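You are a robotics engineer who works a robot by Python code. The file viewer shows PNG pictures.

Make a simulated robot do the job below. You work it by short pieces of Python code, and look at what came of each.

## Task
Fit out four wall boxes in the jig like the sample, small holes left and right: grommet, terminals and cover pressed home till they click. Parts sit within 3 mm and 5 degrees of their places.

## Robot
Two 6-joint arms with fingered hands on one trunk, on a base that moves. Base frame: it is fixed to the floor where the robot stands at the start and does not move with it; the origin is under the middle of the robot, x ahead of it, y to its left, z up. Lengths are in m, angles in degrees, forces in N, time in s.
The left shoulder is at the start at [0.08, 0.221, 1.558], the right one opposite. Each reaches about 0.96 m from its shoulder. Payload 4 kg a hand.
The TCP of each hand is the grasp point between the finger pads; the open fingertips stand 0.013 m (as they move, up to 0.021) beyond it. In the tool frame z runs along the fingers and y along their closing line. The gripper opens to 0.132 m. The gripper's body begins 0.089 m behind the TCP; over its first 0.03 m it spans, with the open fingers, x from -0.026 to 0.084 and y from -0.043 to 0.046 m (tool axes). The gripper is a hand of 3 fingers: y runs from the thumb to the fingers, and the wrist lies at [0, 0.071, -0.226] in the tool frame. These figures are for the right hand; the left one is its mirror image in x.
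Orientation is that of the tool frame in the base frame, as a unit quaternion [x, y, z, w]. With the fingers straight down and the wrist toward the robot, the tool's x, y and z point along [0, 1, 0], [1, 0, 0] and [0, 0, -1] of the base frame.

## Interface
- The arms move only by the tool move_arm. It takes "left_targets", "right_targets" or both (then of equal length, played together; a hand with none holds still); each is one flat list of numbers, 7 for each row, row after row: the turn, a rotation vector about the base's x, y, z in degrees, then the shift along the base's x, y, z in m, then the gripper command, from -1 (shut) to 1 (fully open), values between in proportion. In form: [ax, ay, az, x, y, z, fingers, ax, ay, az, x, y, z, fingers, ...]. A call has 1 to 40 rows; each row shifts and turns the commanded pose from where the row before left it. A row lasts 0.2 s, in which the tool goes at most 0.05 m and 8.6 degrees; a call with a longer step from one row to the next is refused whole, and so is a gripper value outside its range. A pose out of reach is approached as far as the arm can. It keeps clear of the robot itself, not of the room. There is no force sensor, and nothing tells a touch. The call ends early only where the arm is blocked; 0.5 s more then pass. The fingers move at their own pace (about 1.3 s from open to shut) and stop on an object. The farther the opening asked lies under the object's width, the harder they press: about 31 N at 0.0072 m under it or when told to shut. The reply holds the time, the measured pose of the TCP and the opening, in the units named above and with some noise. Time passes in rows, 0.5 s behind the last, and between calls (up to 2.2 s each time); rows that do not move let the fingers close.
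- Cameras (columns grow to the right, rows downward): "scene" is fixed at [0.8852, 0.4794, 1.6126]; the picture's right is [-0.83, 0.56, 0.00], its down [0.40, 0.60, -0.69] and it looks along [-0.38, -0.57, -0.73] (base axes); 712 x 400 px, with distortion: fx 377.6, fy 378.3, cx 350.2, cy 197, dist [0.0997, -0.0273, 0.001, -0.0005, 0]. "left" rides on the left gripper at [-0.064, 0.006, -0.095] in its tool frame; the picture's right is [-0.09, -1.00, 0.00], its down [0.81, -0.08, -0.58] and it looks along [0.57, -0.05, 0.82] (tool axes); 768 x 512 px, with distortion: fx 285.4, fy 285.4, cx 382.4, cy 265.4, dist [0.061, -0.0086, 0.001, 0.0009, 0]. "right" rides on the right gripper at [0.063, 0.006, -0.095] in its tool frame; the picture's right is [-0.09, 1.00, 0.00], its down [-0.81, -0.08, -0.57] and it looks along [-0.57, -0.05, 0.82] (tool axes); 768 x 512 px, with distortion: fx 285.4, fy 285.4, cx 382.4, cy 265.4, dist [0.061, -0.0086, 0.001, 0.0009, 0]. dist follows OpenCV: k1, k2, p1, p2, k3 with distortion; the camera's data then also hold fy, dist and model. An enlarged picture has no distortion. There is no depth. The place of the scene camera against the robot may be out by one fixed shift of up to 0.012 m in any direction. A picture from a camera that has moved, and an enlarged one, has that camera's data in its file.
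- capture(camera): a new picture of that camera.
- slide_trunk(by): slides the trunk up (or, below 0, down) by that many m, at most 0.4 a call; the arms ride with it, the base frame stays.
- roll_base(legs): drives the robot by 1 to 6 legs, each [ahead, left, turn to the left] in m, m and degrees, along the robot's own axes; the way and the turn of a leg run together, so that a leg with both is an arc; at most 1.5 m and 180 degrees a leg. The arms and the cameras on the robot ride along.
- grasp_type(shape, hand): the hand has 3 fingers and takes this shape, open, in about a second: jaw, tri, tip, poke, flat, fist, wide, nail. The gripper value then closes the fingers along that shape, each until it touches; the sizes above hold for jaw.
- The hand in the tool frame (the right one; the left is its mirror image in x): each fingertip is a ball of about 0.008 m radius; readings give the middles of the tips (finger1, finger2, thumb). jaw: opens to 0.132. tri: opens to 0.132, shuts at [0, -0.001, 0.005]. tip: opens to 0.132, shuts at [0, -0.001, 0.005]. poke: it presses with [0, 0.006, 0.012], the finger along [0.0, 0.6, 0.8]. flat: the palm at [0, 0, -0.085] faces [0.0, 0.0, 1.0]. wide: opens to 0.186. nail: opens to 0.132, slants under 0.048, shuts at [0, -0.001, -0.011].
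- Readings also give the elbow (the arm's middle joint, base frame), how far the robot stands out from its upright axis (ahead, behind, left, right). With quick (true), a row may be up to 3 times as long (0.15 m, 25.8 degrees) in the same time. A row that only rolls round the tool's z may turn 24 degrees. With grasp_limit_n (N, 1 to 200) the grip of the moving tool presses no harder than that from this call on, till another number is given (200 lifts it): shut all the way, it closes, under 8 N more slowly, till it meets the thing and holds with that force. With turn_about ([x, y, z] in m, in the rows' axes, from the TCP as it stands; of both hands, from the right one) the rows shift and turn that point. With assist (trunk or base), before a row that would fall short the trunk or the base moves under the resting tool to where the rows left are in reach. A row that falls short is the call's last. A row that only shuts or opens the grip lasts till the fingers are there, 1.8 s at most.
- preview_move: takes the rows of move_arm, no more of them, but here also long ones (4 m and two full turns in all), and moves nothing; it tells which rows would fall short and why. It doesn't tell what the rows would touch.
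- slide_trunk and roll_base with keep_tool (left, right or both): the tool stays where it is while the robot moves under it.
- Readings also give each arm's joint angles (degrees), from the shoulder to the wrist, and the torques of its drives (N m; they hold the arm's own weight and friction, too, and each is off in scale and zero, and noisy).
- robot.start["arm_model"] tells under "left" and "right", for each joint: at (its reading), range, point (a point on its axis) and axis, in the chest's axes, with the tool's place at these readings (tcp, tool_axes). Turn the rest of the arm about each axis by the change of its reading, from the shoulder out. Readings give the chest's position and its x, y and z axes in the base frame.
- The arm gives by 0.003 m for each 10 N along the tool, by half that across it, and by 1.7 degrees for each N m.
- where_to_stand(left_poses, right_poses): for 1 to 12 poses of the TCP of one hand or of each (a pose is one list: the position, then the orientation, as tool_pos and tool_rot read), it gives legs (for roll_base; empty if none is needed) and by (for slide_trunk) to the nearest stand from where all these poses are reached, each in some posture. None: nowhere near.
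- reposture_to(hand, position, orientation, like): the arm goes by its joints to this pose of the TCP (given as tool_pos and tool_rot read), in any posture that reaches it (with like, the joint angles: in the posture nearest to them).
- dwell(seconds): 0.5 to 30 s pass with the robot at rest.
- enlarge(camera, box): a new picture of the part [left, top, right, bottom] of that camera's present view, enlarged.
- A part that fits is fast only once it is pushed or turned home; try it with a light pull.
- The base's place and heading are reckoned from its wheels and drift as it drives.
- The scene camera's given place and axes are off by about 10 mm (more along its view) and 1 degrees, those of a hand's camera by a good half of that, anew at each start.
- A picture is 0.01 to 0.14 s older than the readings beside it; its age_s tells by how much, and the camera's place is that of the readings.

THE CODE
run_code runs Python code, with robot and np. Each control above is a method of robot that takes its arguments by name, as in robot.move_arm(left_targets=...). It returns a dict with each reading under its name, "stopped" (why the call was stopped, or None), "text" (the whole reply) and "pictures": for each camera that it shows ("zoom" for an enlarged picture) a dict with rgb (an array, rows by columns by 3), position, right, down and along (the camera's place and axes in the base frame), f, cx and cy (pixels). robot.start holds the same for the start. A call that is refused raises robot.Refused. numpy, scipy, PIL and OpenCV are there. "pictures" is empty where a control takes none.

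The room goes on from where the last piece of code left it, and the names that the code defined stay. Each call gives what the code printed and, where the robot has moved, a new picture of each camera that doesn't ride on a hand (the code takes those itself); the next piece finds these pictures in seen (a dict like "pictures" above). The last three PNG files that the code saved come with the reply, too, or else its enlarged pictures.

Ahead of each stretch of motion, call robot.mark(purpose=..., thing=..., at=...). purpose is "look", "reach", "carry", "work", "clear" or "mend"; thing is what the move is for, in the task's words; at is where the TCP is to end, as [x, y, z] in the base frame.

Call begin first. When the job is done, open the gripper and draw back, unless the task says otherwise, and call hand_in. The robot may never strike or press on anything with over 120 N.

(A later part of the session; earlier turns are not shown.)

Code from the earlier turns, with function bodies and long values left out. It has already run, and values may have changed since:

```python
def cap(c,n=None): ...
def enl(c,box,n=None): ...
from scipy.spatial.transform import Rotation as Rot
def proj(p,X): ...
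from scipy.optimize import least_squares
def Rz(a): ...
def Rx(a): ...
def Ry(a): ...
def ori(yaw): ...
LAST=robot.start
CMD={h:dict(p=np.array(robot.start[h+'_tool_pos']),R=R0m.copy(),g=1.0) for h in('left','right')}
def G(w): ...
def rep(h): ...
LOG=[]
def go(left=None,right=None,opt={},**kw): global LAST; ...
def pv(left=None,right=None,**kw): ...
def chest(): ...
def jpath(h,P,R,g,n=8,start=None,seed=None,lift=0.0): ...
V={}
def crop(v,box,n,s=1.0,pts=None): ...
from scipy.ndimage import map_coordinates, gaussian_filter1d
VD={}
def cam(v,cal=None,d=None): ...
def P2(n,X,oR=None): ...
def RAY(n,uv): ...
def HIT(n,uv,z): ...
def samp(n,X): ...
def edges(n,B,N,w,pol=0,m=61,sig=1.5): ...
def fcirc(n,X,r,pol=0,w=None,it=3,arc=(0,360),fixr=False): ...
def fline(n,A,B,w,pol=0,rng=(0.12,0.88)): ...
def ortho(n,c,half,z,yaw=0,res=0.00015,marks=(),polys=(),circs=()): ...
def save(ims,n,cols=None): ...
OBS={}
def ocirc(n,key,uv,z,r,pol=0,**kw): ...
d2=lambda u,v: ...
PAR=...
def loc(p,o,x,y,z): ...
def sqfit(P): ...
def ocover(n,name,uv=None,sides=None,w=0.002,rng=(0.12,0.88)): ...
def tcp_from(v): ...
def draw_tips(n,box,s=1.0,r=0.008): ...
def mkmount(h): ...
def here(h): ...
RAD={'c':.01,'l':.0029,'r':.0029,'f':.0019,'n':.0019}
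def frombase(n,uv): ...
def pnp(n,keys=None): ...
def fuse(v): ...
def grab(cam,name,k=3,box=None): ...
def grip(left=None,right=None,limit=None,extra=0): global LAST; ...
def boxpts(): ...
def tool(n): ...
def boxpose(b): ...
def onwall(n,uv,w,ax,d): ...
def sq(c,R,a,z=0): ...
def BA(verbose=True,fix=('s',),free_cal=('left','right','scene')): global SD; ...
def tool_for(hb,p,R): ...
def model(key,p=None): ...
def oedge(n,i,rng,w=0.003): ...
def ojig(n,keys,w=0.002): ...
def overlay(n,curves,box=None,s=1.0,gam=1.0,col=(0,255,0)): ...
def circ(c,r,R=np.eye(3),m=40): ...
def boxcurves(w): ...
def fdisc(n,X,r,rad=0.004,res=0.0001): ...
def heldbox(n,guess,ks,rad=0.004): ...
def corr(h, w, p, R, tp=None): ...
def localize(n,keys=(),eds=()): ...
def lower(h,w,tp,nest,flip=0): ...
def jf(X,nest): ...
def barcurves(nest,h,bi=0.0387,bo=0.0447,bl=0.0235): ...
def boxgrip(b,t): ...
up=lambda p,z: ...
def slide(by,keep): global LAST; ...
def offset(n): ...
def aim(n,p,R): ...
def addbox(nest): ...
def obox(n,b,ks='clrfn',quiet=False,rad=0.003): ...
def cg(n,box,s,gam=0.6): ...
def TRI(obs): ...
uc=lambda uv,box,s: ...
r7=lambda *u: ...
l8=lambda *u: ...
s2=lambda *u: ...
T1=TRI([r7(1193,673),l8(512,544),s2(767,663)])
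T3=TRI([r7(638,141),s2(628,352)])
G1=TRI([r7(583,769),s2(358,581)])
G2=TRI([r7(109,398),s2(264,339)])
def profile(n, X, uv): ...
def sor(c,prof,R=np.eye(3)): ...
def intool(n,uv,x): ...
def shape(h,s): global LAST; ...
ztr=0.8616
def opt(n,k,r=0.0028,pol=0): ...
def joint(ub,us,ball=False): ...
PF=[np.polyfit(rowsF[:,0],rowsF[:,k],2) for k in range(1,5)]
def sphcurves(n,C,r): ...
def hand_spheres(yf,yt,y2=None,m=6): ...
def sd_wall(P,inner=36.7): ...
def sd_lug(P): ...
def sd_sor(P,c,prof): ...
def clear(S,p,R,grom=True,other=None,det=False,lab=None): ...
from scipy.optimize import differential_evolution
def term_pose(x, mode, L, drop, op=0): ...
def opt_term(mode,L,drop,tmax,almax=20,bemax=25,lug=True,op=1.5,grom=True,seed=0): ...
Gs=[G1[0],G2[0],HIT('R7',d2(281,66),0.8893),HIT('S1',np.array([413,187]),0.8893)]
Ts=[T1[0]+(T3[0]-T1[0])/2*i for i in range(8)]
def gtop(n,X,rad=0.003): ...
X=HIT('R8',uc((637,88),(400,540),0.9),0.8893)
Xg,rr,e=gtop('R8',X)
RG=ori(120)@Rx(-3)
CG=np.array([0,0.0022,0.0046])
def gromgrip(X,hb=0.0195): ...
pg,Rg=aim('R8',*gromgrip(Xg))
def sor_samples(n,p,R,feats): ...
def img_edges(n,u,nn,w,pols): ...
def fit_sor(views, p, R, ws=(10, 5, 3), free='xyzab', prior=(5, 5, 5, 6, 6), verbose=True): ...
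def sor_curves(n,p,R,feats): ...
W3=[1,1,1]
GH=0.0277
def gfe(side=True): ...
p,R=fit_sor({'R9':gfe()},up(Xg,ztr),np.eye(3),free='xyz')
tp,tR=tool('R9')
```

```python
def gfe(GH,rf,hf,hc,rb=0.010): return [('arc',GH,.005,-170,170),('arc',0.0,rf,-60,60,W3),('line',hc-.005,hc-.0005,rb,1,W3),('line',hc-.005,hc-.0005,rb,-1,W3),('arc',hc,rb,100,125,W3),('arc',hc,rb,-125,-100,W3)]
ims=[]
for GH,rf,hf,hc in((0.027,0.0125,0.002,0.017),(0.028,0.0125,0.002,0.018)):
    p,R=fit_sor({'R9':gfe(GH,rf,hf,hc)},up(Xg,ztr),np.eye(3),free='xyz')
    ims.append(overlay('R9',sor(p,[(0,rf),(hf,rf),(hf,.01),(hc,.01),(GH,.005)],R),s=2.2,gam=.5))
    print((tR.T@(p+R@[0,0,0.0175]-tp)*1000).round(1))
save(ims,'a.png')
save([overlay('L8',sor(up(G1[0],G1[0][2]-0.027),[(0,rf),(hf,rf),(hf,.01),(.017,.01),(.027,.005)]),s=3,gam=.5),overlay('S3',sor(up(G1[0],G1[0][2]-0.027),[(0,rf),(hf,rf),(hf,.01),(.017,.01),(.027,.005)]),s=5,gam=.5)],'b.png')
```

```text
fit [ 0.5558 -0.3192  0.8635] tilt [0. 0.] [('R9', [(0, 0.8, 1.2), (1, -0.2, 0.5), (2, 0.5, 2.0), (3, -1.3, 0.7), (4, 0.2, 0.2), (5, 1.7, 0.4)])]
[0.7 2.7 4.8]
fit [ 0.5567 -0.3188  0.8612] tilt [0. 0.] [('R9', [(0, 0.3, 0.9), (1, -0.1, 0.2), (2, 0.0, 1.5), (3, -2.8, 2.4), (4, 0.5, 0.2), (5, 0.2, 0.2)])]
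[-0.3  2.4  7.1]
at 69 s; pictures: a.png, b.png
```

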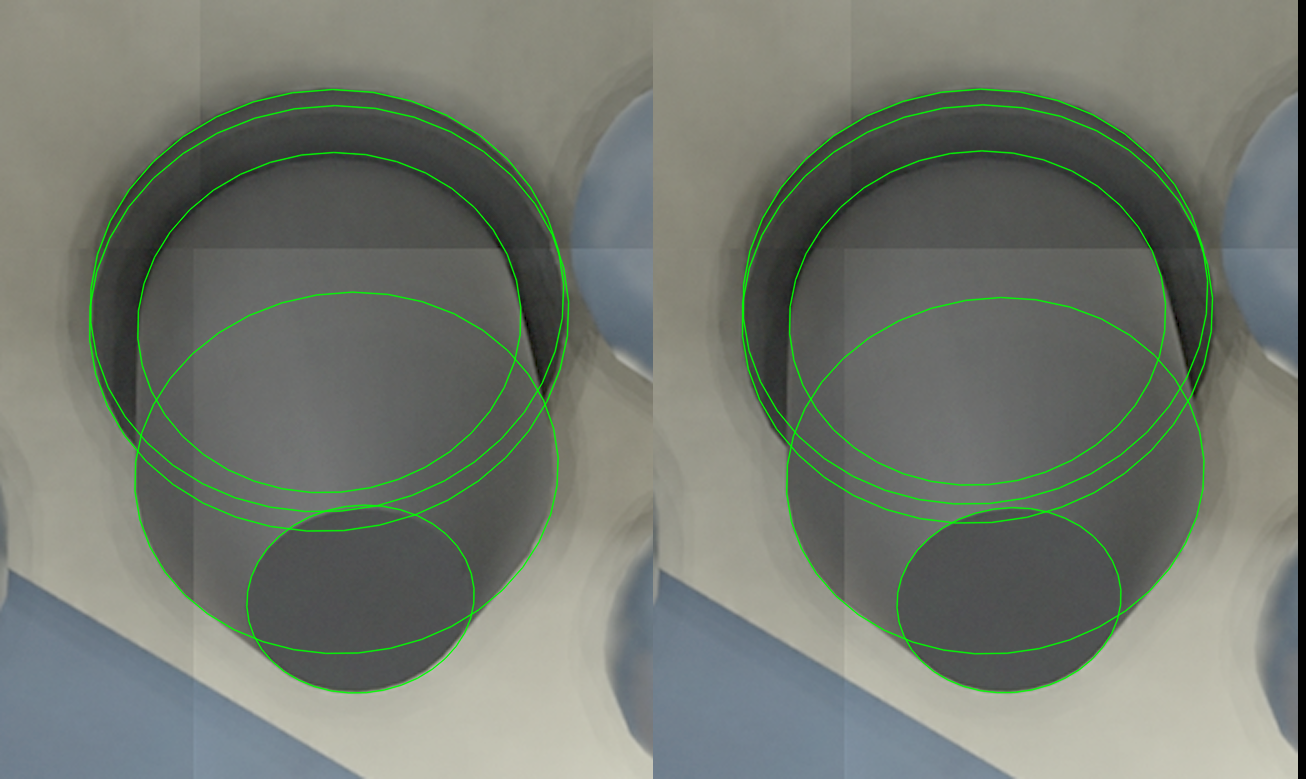

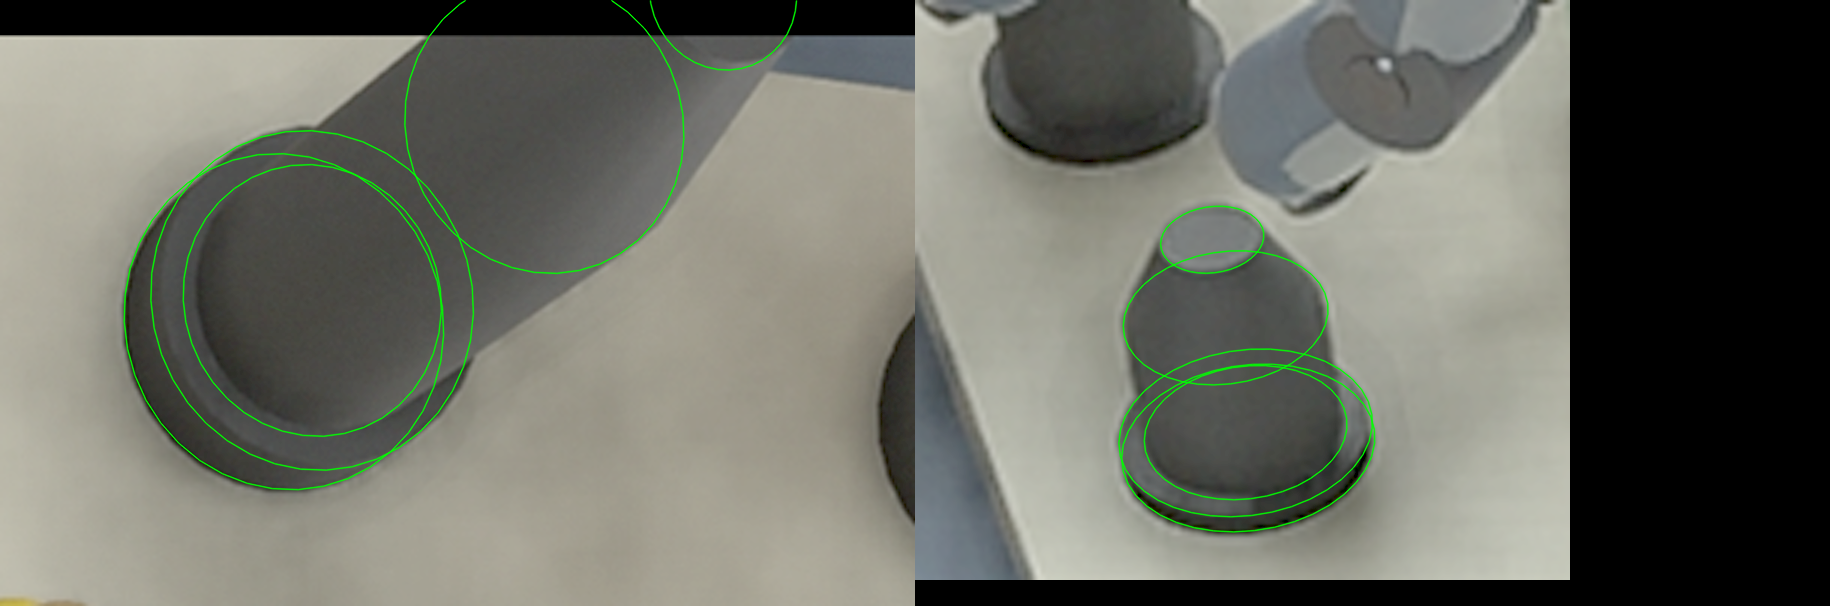

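```python
GH=0.0275;ztr=0.8618
def gfe(): return [('arc',GH,.005,-170,170),('arc',0.0,.0125,-60,60,W3),('arc',.0175,.01,105,125,W3),('arc',.0175,.01,-125,-100,W3)]
GP=[(0,.0125),(.0025,.0125),(.0025,.01),(.0175,.01),(GH,.005)]
p9,R9=fit_sor({'R9':gfe()},up(Xg,ztr),np.eye(3),free='xyz')
grip(None,G(0.005),limit=14)
grab('right','R10',4,[290,170,480,296]);save(cg('R10',[0,0,9999,9999],1.5,0.55),'a.png')
```

```text
fit [ 0.5564 -0.319   0.8622] tilt [0. 0.] [('R9', [(0, 0.4, 1.0), (1, -0.3, 0.2), (2, 0.5, 0.2), (3, 0.4, 0.4)])]
right t 70.6 pos [ 0.5569 -0.3209  0.8863] err mm [-0.6  3.5  1.8] rot err [-0.17 -0.16  0.03] open 0.0132 q [6.2, 11.7, 0.0, 70.9, -33.3, -62.9, -115.9] chest z 1.5574
[[0.0122, 0.0143, 0.0055], [-0.0121, 0.0131, 0.0049], [0.0007, -0.0131, 0.003]]
at 71 s; pictures: scene, a.png
```

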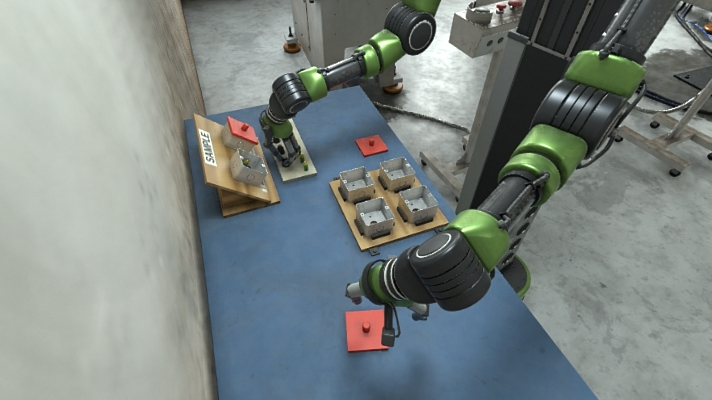

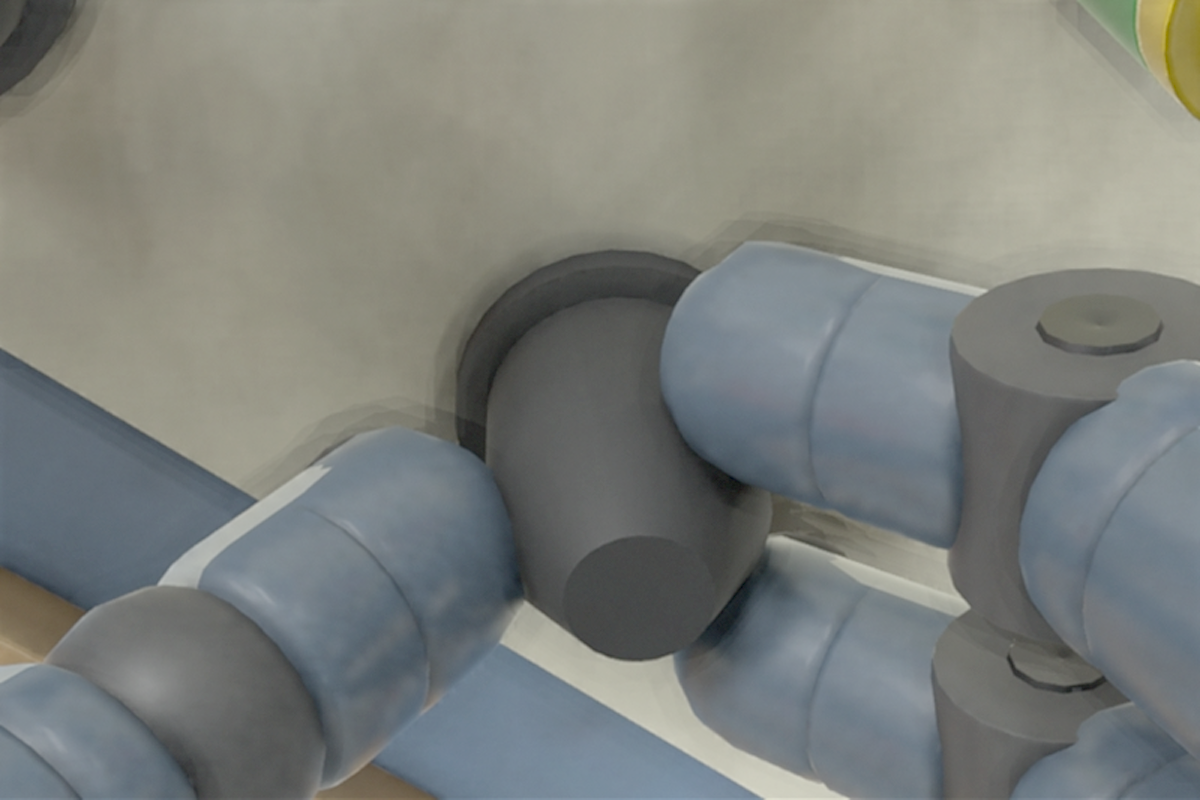

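```python
c=CMD['right'];dp,dR=offset('R9')
def boxc(k): return model('bxj'+k+'.c')
hov=up(boxc('FL'),0.9105+0.018+0.0195)-RG@CG-[0,0.002,0.001]
Rw=[(c['p']+[0,0,0.018],None,None,0.008),(c['p']+[-0.005,0.01,0.06],None,None,0.025),([0.51,-0.17,0.965],None,None),(hov+[0,0,0.012],None,None),(hov,None,None,0.015)]
pv(None,Rw)
robot.mark(purpose='carry',thing='grommet',at=hov.tolist())
go(None,Rw)
grab('right','R11',3);crop(V['R11'],[0,0,9999,9999],'r.png',0.5)
def grab_at(cam_,name,X,half,k=6):
    b=cap(cam_);u=proj(b,X)[0];H,W=b['rgb'].shape[:2];asp=W/H
    return grab(cam_,name,k,[max(0,u[0]-half*asp),max(0,u[1]-half),min(W,u[0]+half*asp),min(H,u[1]+half)])
grab_at('left','L16',hov-[0,0,0.025],38);save(np.ascontiguousarray(cg('L16',[0,0,9999,9999],1.5,0.6)[::-1,::-1]),'l.png')
```

```text
16 rows every row is in reach
right fingertips at the last pose, as now bent (base frame): [[0.462, 0.017, 0.948], [0.483, 0.028, 0.948], [0.486, 0.0, 0.949]]
right t 74.6 pos [0.4782 0.0126 0.9529] err mm [-1.9  5.3  1.4] rot err [-0.17 -0.16  0.03] open 0.0131 q [-37.7, 12.8, 0.0, 80.6, -37.2, -97.5, -85.9] chest z 1.5577
at 75 s; pictures: scene, r.png, l.png
```

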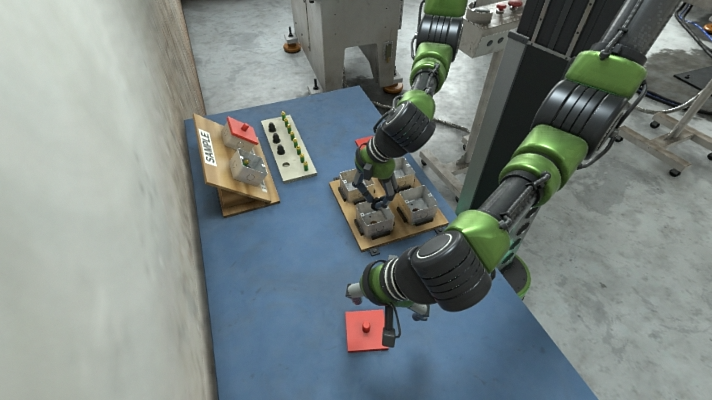

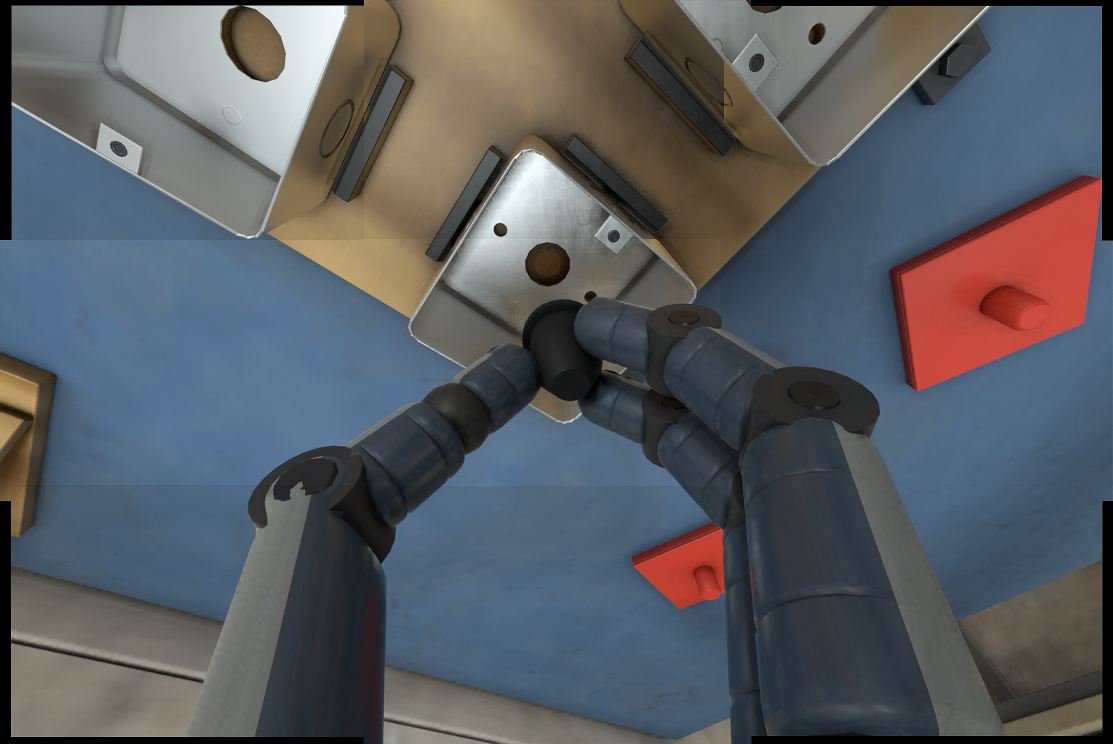

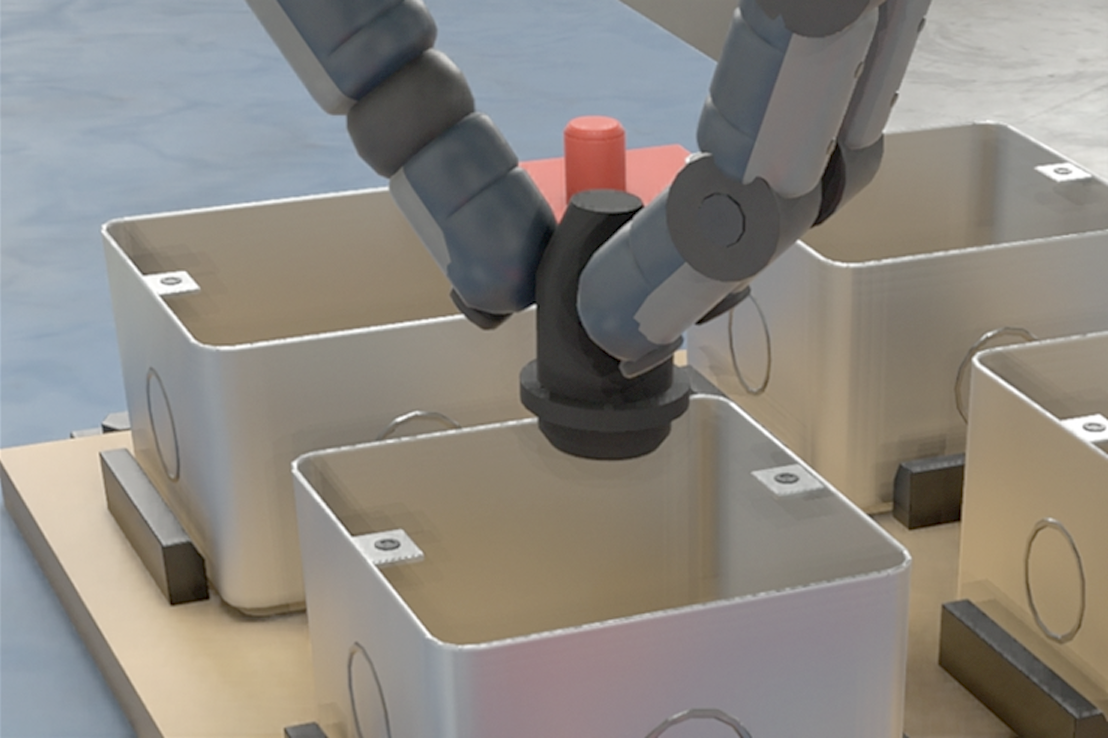

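```python
RAD['l']=RAD['r']=0.00275
obox('R11','bxjFL','crn');obox('R11','bxjFR','f');obox('R11','bxjNL','fl');oedge('R11',0,(0.52,0.6));oedge('R11',1,(0.25,0.45));ocover('R11','cov2')
def static_left(n):
    for k in('position','right','down','along'): V[n][k]=V['L14'][k]
    V[n].pop('_R',None);VD[n]=VD['L14'].copy()
static_left('L16')
def lugfix(n,keys,rad=0.0015):
    E=[]
    for k in keys:
        X0=model('bxj'+k);X=fdisc(n,X0,0.0019,rad);X,rr,e=fcirc(n,X,0.0019,1,w=0.0008);d=P2(n,X)-P2(n,X0);E.append(d);print(k,d.round(1),round(rr*1000,2),round(e,2),end='; ')
    d=np.median(E,0);V[n]['cx']+=d[0];V[n]['cy']+=d[1];print()
BA(False)
VD['L16']=VD['L14'].copy();lugfix('L16',['FL.f','FL.n','FR.f','NR.n'])
tp,tR=tool('R11');tp9,tR9=tool('R9')
g0=(tp+tR@tR9.T@(p9-tp9),tR@tR9.T@R9);print(g0[0])
gR=[('arc',GH,.005,-170,170),('arc',0.0,.0125,-60,5,W3)];gR2=[('arc',GH,.005,-170,170),('arc',0.0,.0125,-5,60,W3)]
save([overlay('R11',sor(g0[0],GP,g0[1]),s=3,gam=.5),np.ascontiguousarray(overlay('L16',sor(g0[0],GP+[(0,.0097),(-.0035,.0097),(-.007,.0075)],g0[1]),s=3.5,gam=.5)[::-1,::-1])],'a.png')
```

```text
R11 bxjFL c r 9.82 e 0.05 [0.2 0.1] 
R11 bxjFL r r 2.81 e 0.03 [0.3 0.2] 
R11 bxjFL n r 1.94 e 0.03 [ 0.3 -0. ] 
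R11 bxjFR f r 1.97 e 0.03 [0.1 0.6] 
R11 bxjNL f r 1.95 e 0.02 [ 0.4 -0.5] 
R11 bxjNL l r 2.76 e 0.06 [ 0.8 -0.3] 
R11 edge 0 0.013
R11 edge 1 0.336
R11 cov2 0 0.528; R11 cov2 1 0.519; cost 85.4 n 555 199
left rot [ 0.01  0.29 -0.11] +- [0.04 0.03 0.06] shift [ 0.3  1.4 -5.6] +- [0.4 0.4 0.6]
right rot [ 0.19 -0.89  0.52] +- [0.05 0.06 0.06] shift [ 1.7 -0.6 -0.4] +- [0.4 0.5 0.5]
scene rot [0.11 0.28 0.93] +- [0.05 0.06 0.05] shift [13.   2.3  0.7] +- [1.1 1.  0.8]
big [(('S2', 'edge.3'), [-1.2, -0.0]), (('R11', 'cov2.0'), [3.5, -0.1])]
FL.f [ 0.8 -1.3] 1.97 0.08; FL.n [ 1.4 -0.9] 2.03 0.1; FR.f [-0.2 -2. ] 1.94 0.12; NR.n [ 0.8 -0.6] 1.96 0.16; 
[0.4779 0.0137 0.9289]
at 75 s; pictures: a.png
```

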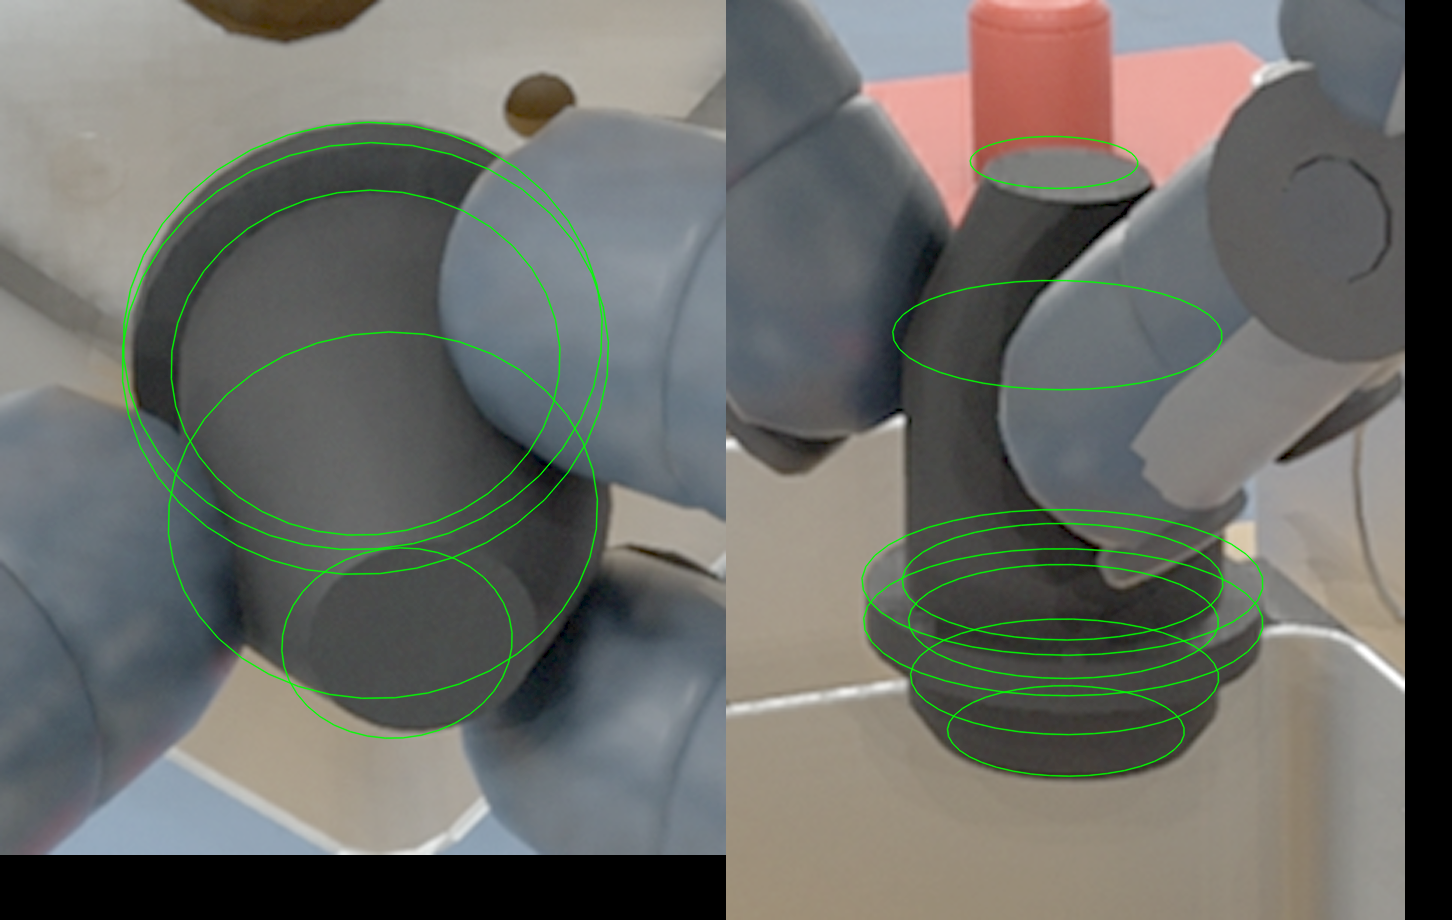

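```python
for k in [('R11','cov2.0'),('R11','cov2.1'),('R11','edge.1'),('S2','edge.3')]: OBS.pop(k,None)
VD['R11']=pnp('R11');tp,tR=tool('R11')
GR=[('arc',GH,.005,-170,170),('arc',0.0,.0125,-75,20,W3)]
GL=[('arc',GH,.005,-170,170),('arc',0.0,.0125,-85,-55,W3),('arc',0.0,.0125,55,85,W3),('arc',-.0065,.0078,-60,60,W3)]
save(overlay('R11',sor_curves('R11',*g0,GR),s=2,gam=.5),'a.png')
gp,gRm=fit_sor({'R11':GR,'L16':GL},*g0,ws=(12,6,3))
print('in box',jf(gp,'FL')-jf(boxc('FL'),'FL'),'in tool',(tR.T@(gp-tp)*1000).round(1))
print(LAST['right_fingertips'],[intool('R11',d2(684,317),0.0197),intool('R11',d2(814,395),0.0206),intool('R11',d2(456,416),0.),intool('R11',d2(307,480),0.0077)])
S,lab=hand_spheres(13.7,13.5,m=3);print([(l,s.round(1).tolist()) for l,s in zip(lab,S) if l in('f1','t1')])
Cw=tp+S[:,:3]/1000@tR.T
save([overlay('R11',sor(gp,GP,gRm),s=3,gam=.5),np.ascontiguousarray(overlay('L16',sor(gp,GP+[(0,.0097),(-.003,.0097),(-.0065,.0078)],gRm)+sphcurves('L16',Cw,S[:,3]/1000),box=[100,0,700,400],s=2,gam=.5)[::-1,::-1])],'a.png')
```

```text
R11 pose corr (base) mm [-0.3 -0.1  0.4] deg [-0.01  0.01  0.  ] cost 0.7
fit [0.4781 0.014  0.9285] tilt [-1.4  1.8] [('R11', [(0, 0.0, 0.6), (1, 0.0, 0.6)]), ('L16', [(0, -0.1, 0.6), (1, -0.5, 0.6), (2, -0.1, 0.4), (3, -0.0, 0.3)])]
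in box [-1.5  2.3 67.3] in tool [-0.2  1.7 24.1]
[[0.0122, 0.0143, 0.0055], [-0.0121, 0.0131, 0.0049], [0.0007, -0.0131, 0.003]] [array([19.7, 30.7, -9.2]), array([ 20.6,  43.1, -41.1]), array([  0. , -24.6, -12.5]), array([  7.7, -46.6, -38.5])]
[('f1', [12.0, 28.4, -8.5, 8.8]), ('f1', [12.0, 35.6, -23.9, 8.8]), ('f1', [12.0, 42.7, -39.3, 8.8]), ('t1', [0.0, -23.6, -12.5, 9.7]), ('t1', [0.0, -35.4, -24.7, 9.7]), ('t1', [0.0, -47.2, -37.0, 9.7])]
at 75 s; pictures: none, as the robot has not moved
```

View /workdir/runs/start0/a.png

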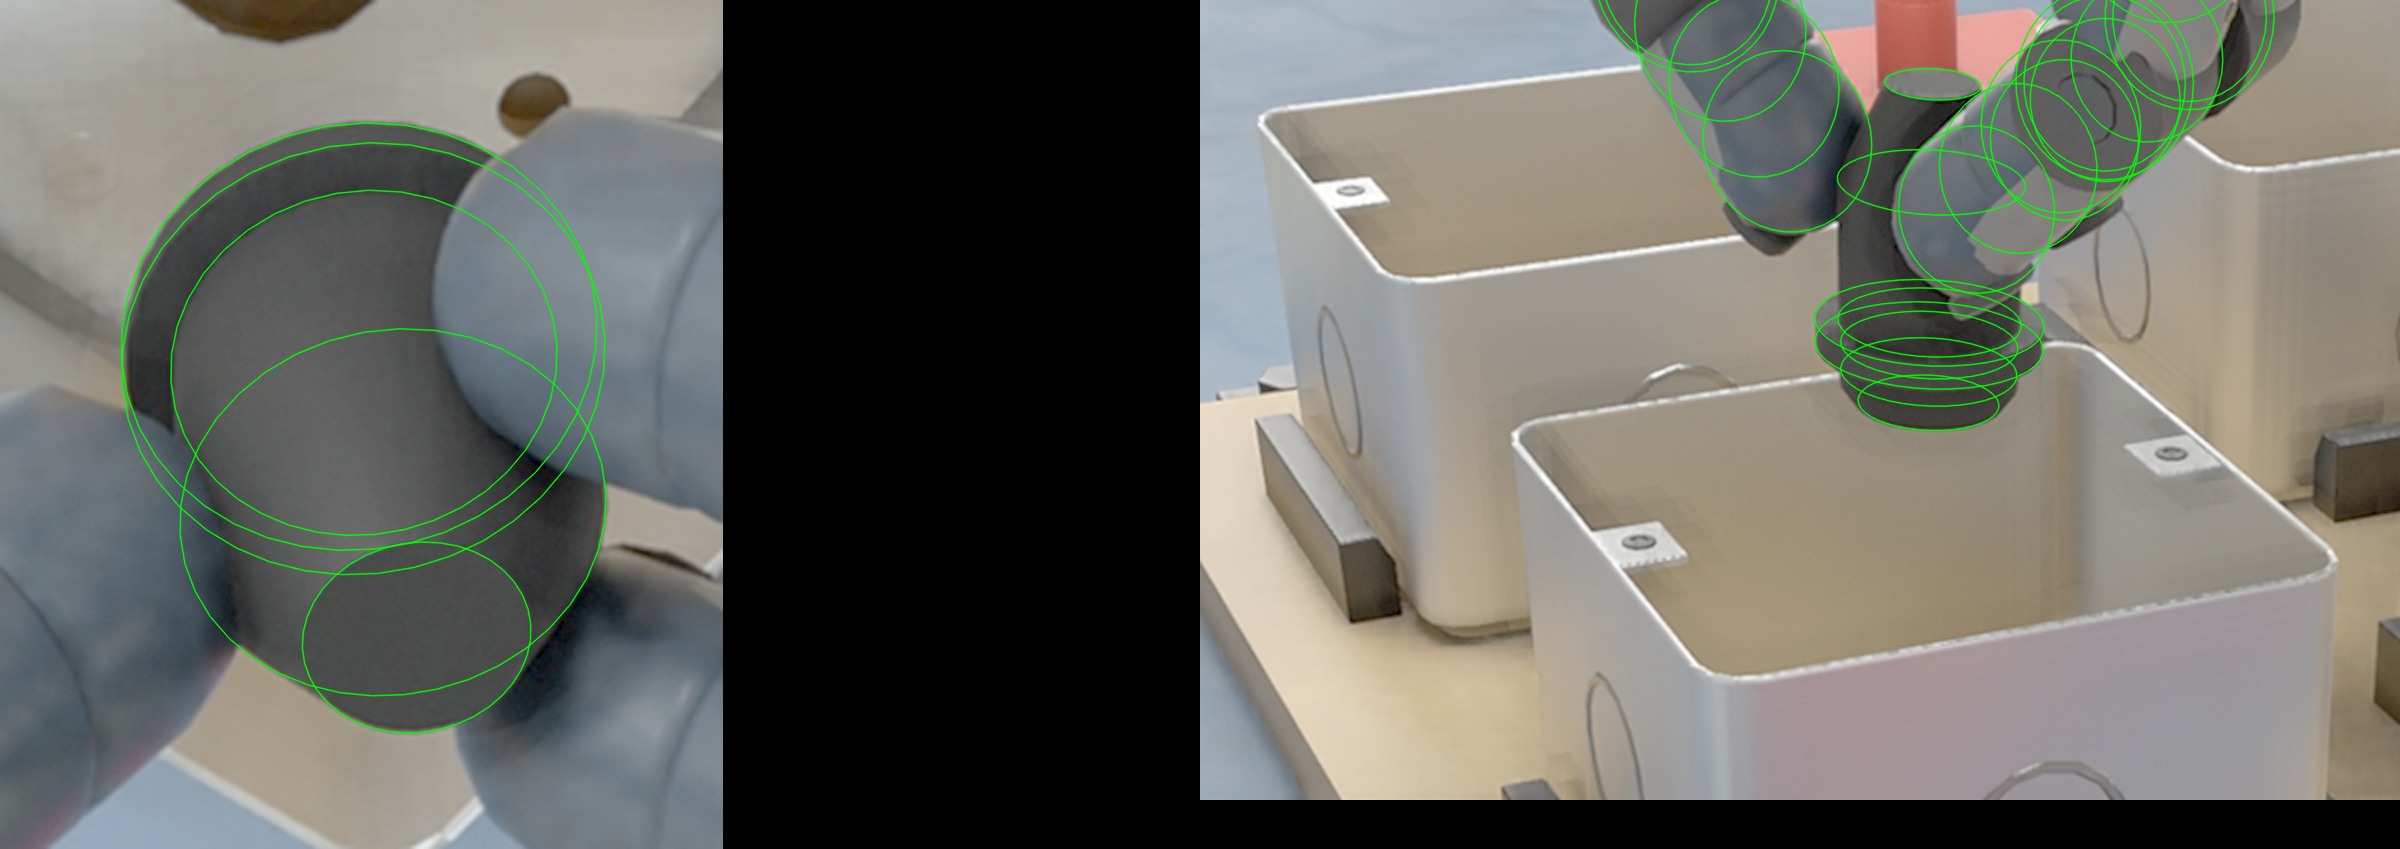

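```python
def hand_spheres(yf,yt,y2=None,m=6,ex=0.8):
    S=[];lab=[]
    def chain(x,J,rs,name):
        J=np.array([[x,a,b] for a,b in J])
        for k in range(3):
            for s in np.linspace(0,1,m if k else 4): S.append(np.r_[J[k]+(J[k+1]-J[k])*s,rs[k]]);lab.append(name+str(k))
    def fj(y): v=[np.polyval(p,y) for p in PF];return [(y,5),(v[0]+ex,v[1]-0.4),(v[2],v[3]-1.5),(30,-92)]
    d=yt-22.4;y2=yf if y2 is None else y2
    chain(12,fj(yf),(8.0,8.8,10.5),'f');chain(-12,fj(y2),(8.0,8.8,10.5),'g')
    chain(0,[(-yt,4),(-31.4-0.8*d,-13-0.05*d),(-52.5-0.65*d,-39.5-0.12*d),(-32,-92)],(8.7,9.5,11),'t')
    for x,y,z,l in((12,yf,14.8,'fn'),(-12,y2,14.8,'gn'),(0,-yt-2,14.3,'tn')):
        for dx in(-3,3): S.append(np.array([x+dx,y,z,1.2]));lab.append(l)
    return np.array(S),lab
gt=(tR.T@(gp-tp)*1000,tR.T@gRm[:,2]);print(gt)
stem=gt[0]-6.5*gt[1]
Sg,lab=hand_spheres(13.7,13.5,ex=1.7);So,_=hand_spheres(16.5,17.5);Sa=np.vstack([Sg,So]);laba=lab*2
def gpose(x,h): 
    R=ori(x[0])@Rx(-x[1])@Ry(x[2]);return np.array([0,0,h])-R@stem,R
for h in(-2,0,2,4,6):
  for lug in(1,0):
    def f(x):
        p,R=gpose(x,h);P=p+Sa[:,:3]@R.T;return -((np.minimum(sd_wall(P),sd_lug(P)) if lug else sd_wall(P))-Sa[:,3]).min()
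    r=differential_evolution(f,[(120,150),(0,8),(-3,3)],seed=0,popsize=10,maxiter=40,polish=False)
    print(h,lug,round(-r.fun,1),r.x.round(1),clear(Sg,*gpose(r.x,h),grom=False,det=True,lab=lab))
```

```text
(array([-0.2412,  1.723 , 24.0579]), array([ 0.0085,  0.0871, -0.9962]))
-2 1 -2.5 [135.2   3.4   0.3] {'wall': (np.float64(-1.7), 'f1'), 'lug': (np.float64(-1.4), 'f1')}
-2 0 -2.5 [134.8   3.4   0.2] {'wall': (np.float64(-1.7), 'f1'), 'lug': (np.float64(-1.3), 'f1')}
0 1 -1.9 [134.5   4.2   0.4] {'wall': (np.float64(-0.6), 't1'), 'lug': (np.float64(-1.9), 'f1')}
0 0 -1.8 [134.9   4.2   0.3] {'wall': (np.float64(-0.4), 't1'), 'lug': (np.float64(-2.2), 'f1')}
2 1 -1.7 [134.2   4.8   0.8] {'wall': (np.float64(-0.4), 'g1'), 'lug': (np.float64(-1.7), 'f1')}
2 0 -1.4 [135.    4.6   0.3] {'wall': (np.float64(-0.1), 'f1'), 'lug': (np.float64(-2.3), 'f1')}
4 1 -1.4 [131.1   3.6  -0.9] {'wall': (np.float64(-0.3), 'f1'), 'lug': (np.float64(-1.4), 'f1')}
4 0 -0.5 [135.    4.8   0.3] {'wall': (np.float64(0.5), 'f1'), 'lug': (np.float64(-3.2), 'f1')}
6 1 -0.9 [131.9   6.5   2.8] {'wall': (np.float64(0.7), 't1'), 'lug': (np.float64(-0.9), 'f1')}
6 0 0.2 [134.9   5.4   0.4] {'wall': (np.float64(1.7), 'f1'), 'lug': (np.float64(-3.7), 'f1')}
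at 75 s; pictures: none, as the robot has not moved
```

```python
xg=[134,3.8,0.3];ud=Rz(134)[:,0];vd=Rz(134)[:,1]
for h in (30,24,20,16,12,8,5,3,1):
    p,R=gpose(xg,h)
    b=max((round(clear(Sg,p-ud*o+vd*w,R,grom=False),1),-abs(o)-abs(w),o,w) for o in np.arange(-1,6.1,0.5) for w in np.arange(-2,2.1,0.5))
    print(h,b,round(clear(Sg,p-ud*0.8,R,grom=False),1),clear(So,p-ud*0.8,R,grom=False,det=True,lab=lab))
```

```text
30 (np.float64(9.8), np.float64(-6.0), np.float64(6.0), np.float64(0.0)) 6.8 {'wall': (np.float64(12.1), 'g0'), 'lug': (np.float64(5.2), 'f0')}
24 (np.float64(7.2), np.float64(-7.5), np.float64(6.0), np.float64(-1.5)) 3.2 {'wall': (np.float64(8.9), 'g0'), 'lug': (np.float64(2.0), 'f0')}
20 (np.float64(5.0), np.float64(-8.0), np.float64(6.0), np.float64(-2.0)) 1.4 {'wall': (np.float64(6.4), 'g0'), 'lug': (np.float64(-0.1), 'f0')}
16 (np.float64(2.6), np.float64(-8.0), np.float64(6.0), np.float64(-2.0)) -1.2 {'wall': (np.float64(3.5), 'g1'), 'lug': (np.float64(-1.6), 'f0')}
12 (np.float64(0.1), np.float64(-8.0), np.float64(6.0), np.float64(-2.0)) -2.1 {'wall': (np.float64(1.0), 'g1'), 'lug': (np.float64(-2.8), 'f0')}
8 (np.float64(-1.0), np.float64(-2.0), np.float64(0.0), np.float64(-2.0)) -3.2 {'wall': (np.float64(-0.2), 'g1'), 'lug': (np.float64(-2.0), 'f1')}
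5 (np.float64(-1.0), np.float64(-2.5), np.float64(0.5), np.float64(-2.0)) -2.9 {'wall': (np.float64(-0.4), 'g1'), 'lug': (np.float64(-2.0), 'f1')}
3 (np.float64(-0.7), np.float64(-4.0), np.float64(2.0), np.float64(-2.0)) -2.1 {'wall': (np.float64(-1.3), 'g1'), 'lug': (np.float64(-1.4), 'f1')}
1 (np.float64(-1.1), np.float64(-0.5), np.float64(0.0), np.float64(-0.5)) -2.0 {'wall': (np.float64(-2.1), 't1'), 'lug': (np.float64(-0.6), 'f1')}
at 75 s; pictures: none, as the robot has not moved
```

```python
Sg,lab=hand_spheres(13.7,13.5,m=14,ex=1.7);So,_=hand_spheres(16.2,17.2,m=14)
from scipy.optimize import minimize
for h in (24,20,16,12,8,5,3,1):
    omax=6 if h>4 else (2 if h>2 else 0.8)
    def f(x):
        p,R=gpose([x[0],x[1],x[2]],h);return -min(clear(Sg,p-ud*x[3]+vd*x[4],R,grom=False),1.5)+0.01*abs(x[0]-134)+0.02*abs(x[1]-4)+0.02*abs(x[2])+0.03*np.hypot(x[3],x[4])
    r=differential_evolution(f,[(122,138),(0,7),(-3,3),(-omax,omax),(-omax,omax)],seed=0,popsize=10,maxiter=60,polish=False)
    x=r.x;p,R=gpose(x[:3],h);print(h,x.round(1),{k:(float(v[0]),v[1]) for k,v in clear(Sg,p-ud*x[3]+vd*x[4],R,grom=False,det=True,lab=lab).items()},round(clear(So,p-ud*x[3]+vd*x[4],R,grom=False),1))
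```

```text
24 [135.1   4.1   0.   -0.1  -0.1] {'wall': (9.5, 'f0'), 'lug': (2.8, 'f0')} 1.7
20 [133.8   4.2  -0.1   0.4  -0.3] {'wall': (7.2, 'g1'), 'lug': (1.5, 'f0')} 0.1
16 [133.9   4.2   0.4   1.5  -2.8] {'wall': (3.3, 'g1'), 'lug': (1.6, 'f0')} 1.2
12 [130.3   4.9  -0.    1.8  -2.4] {'wall': (1.7, 'g1'), 'lug': (1.5, 'f1')} 0.8
8 [130.    3.3  -0.1   5.8  -3.4] {'wall': (1.5, 'g1'), 'lug': (1.5, 'f1')} -0.2
5 [130.8   2.2  -0.    6.   -2.9] {'wall': (0.6, 'g1'), 'lug': (0.6, 'f1')} -1.0
3 [132.    4.6   0.5   2.   -2. ] {'wall': (-0.4, 'g1'), 'lug': (-0.4, 'f1')} -2.0
1 [131.8   3.2  -0.6   0.4  -0.1] {'wall': (-1.0, 'g1'), 'lug': (-1.0, 'f1')} -2.5
at 75 s; pictures: none, as the robot has not moved
```

```python
def boxframe(k): return boxc(k),Rz(PAR['bxj'+k+'.a'])
def world(k,p,R):
    c,Rb=boxframe(k);return c+Rb@p/1000,Rb@R
def gway(n,k,h,o,w,x=(132,3.5,0)):
    p,R=gpose(x,h);return aim(n,*world(k,p-ud*o+vd*w,R))
Wg=[gway('R11','FL',*a) for a in((38,0.5,-0.5),(20,1.5,-1.5),(13,2.5,-2.5),(5,2.2,-1.5))]
robot.mark(purpose='carry',thing='grommet',at=Wg[-1][0].tolist())
go(None,[(Wg[0][0],Wg[0][1],None,0.012)]+[(p,R,None,0.006) for p,R in Wg[1:]])
grab('right','R12',3);crop(V['R12'],[200,100,2000,1300],'r.png',0.65)
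grab_at('left','L17',boxc('FL')+[0,0,0.05],38);static_left('L17');save(np.ascontiguousarray(cg('L17',[0,0,9999,9999],1.3,0.6)[::-1,::-1]),'l.png')
```

```text
right t 76.9 pos [0.4836 0.007  0.9002] err mm [0.3 3.6 4.6] rot err [ 0.13 -0.29  0.22] open 0.0136 q [-36.5, 14.1, 0.0, 70.0, -36.0, -89.9, -79.4] chest z 1.5568
at 77 s; pictures: scene, r.png, l.png
```

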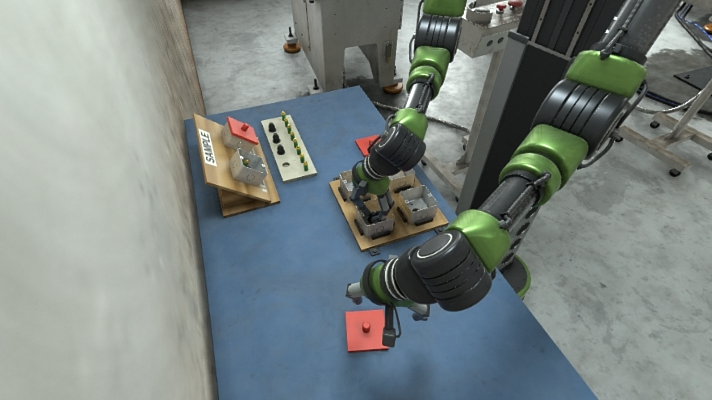

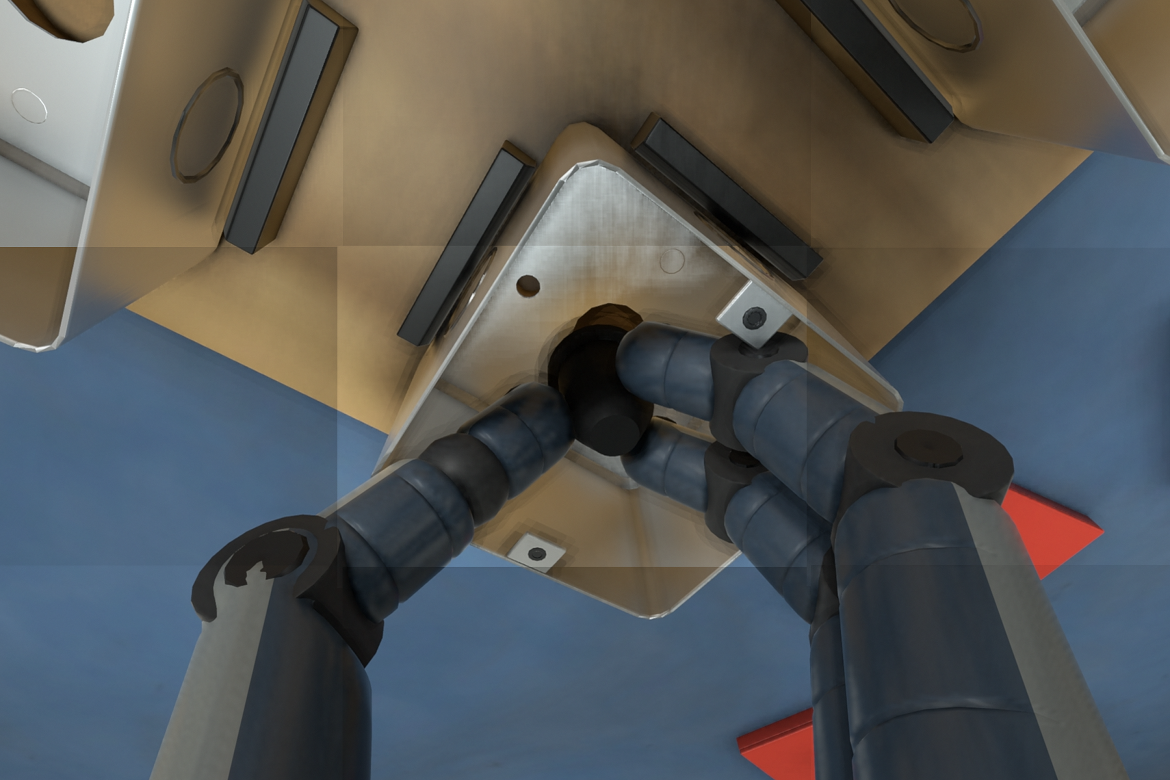

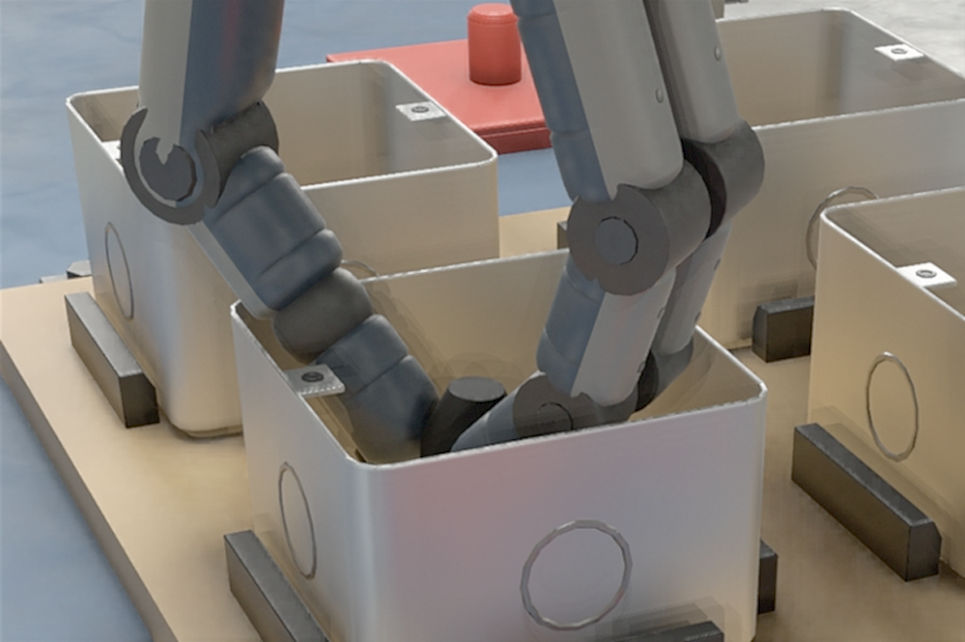

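```python
obox('R12','bxjFL','rfn');oedge('R12',0,(0.52,0.66));oedge('R12',1,(0.33,0.47))
VD['R12']=pnp('R12');tp,tR=tool('R12');print('offset',offset('R12')[0]*1000,'before',offset('R11')[0]*1000)
def inbox(k,p,R):
    c,Rb=boxframe(k);return Rb.T@(p-c)*1000,Rb.T@R
g0=(tp+tR@gt[0]/1000,tR@tool('R11')[1].T@gRm)
lugfix('L17',['FL.f','NL.f','NR.n'])
gp2,gR2=fit_sor({'R12':GR,'L17':[('arc',GH,.005,-170,170)]},*g0,ws=(8,4,3))
print('grommet',inbox('FL',gp2-0.0065*gR2[:,2],gR2)[0],'in tool',(tR.T@(gp2-tp)*1000).round(1),tR.T@gR2[:,2])
print(clear(Sg,*inbox('FL',tp,tR),grom=False,det=True,lab=lab),LAST['right_fingertips'])
for l in LOG[-2:]: print(l['right_joint torques'])
Cw=tp+Sg[:,:3]/1000@tR.T;k=[i for i,l in enumerate(lab) if l in('f1','g1','t1')][::3]
save([overlay('R12',sor(gp2,GP,gR2)+boxcurves(boxframe('FL')),s=0.8,gam=.5),np.ascontiguousarray(overlay('L17',sphcurves('L17',Cw[k],Sg[k,3]/1000)+boxcurves(boxframe('FL')),s=1.6,gam=.6)[::-1,::-1])],'a.png')
```

```text
R12 bxjFL r r 2.87 e 0.05 [1.7 0.1] 
R12 bxjFL f r 1.99 e 0.04 [2.2 0.1] 
R12 bxjFL n r 1.98 e 0.03 [1.7 0.5] 
R12 edge 0 0.055
R12 edge 1 0.043
R12 pose corr (base) mm [-1.5 -0.9 -0.6] deg [ 0.33 -0.03  0.23] cost 32.5
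offset [-0.0308  2.4815  3.8768] before [-0.78    4.0924  0.9259]
FL.f [ 2.9 -3.3] 1.99 0.1; NL.f [ 3.5 -1.7] 1.95 0.11; NR.n [ 2.  -1.1] 2.06 0.16; 
fit [0.4824 0.0087 0.8753] tilt [-2.1  2.5] [('R12', [(0, -0.1, 0.7), (1, 0.1, 0.9)]), ('L17', [(0, -0.1, 0.4)])]
grommet [ 4.3021 -2.0044  7.7101] in tool [-0.4  1.3 24.3] [ 0.0024  0.1224 -0.9925]
{'wall': (np.float64(1.7), 't1'), 'lug': (np.float64(-1.8), 'f1')} [[0.0122, 0.0143, 0.0055], [-0.0121, 0.0131, 0.0049], [0.0007, -0.0131, 0.003]]
[0.95, 12.71, 0.16, 7.24, -0.44, -0.14, 0.04]
[0.12, 12.07, 0.14, 5.8, -0.22, -0.05, 0.11]
at 77 s; pictures: a.png
```

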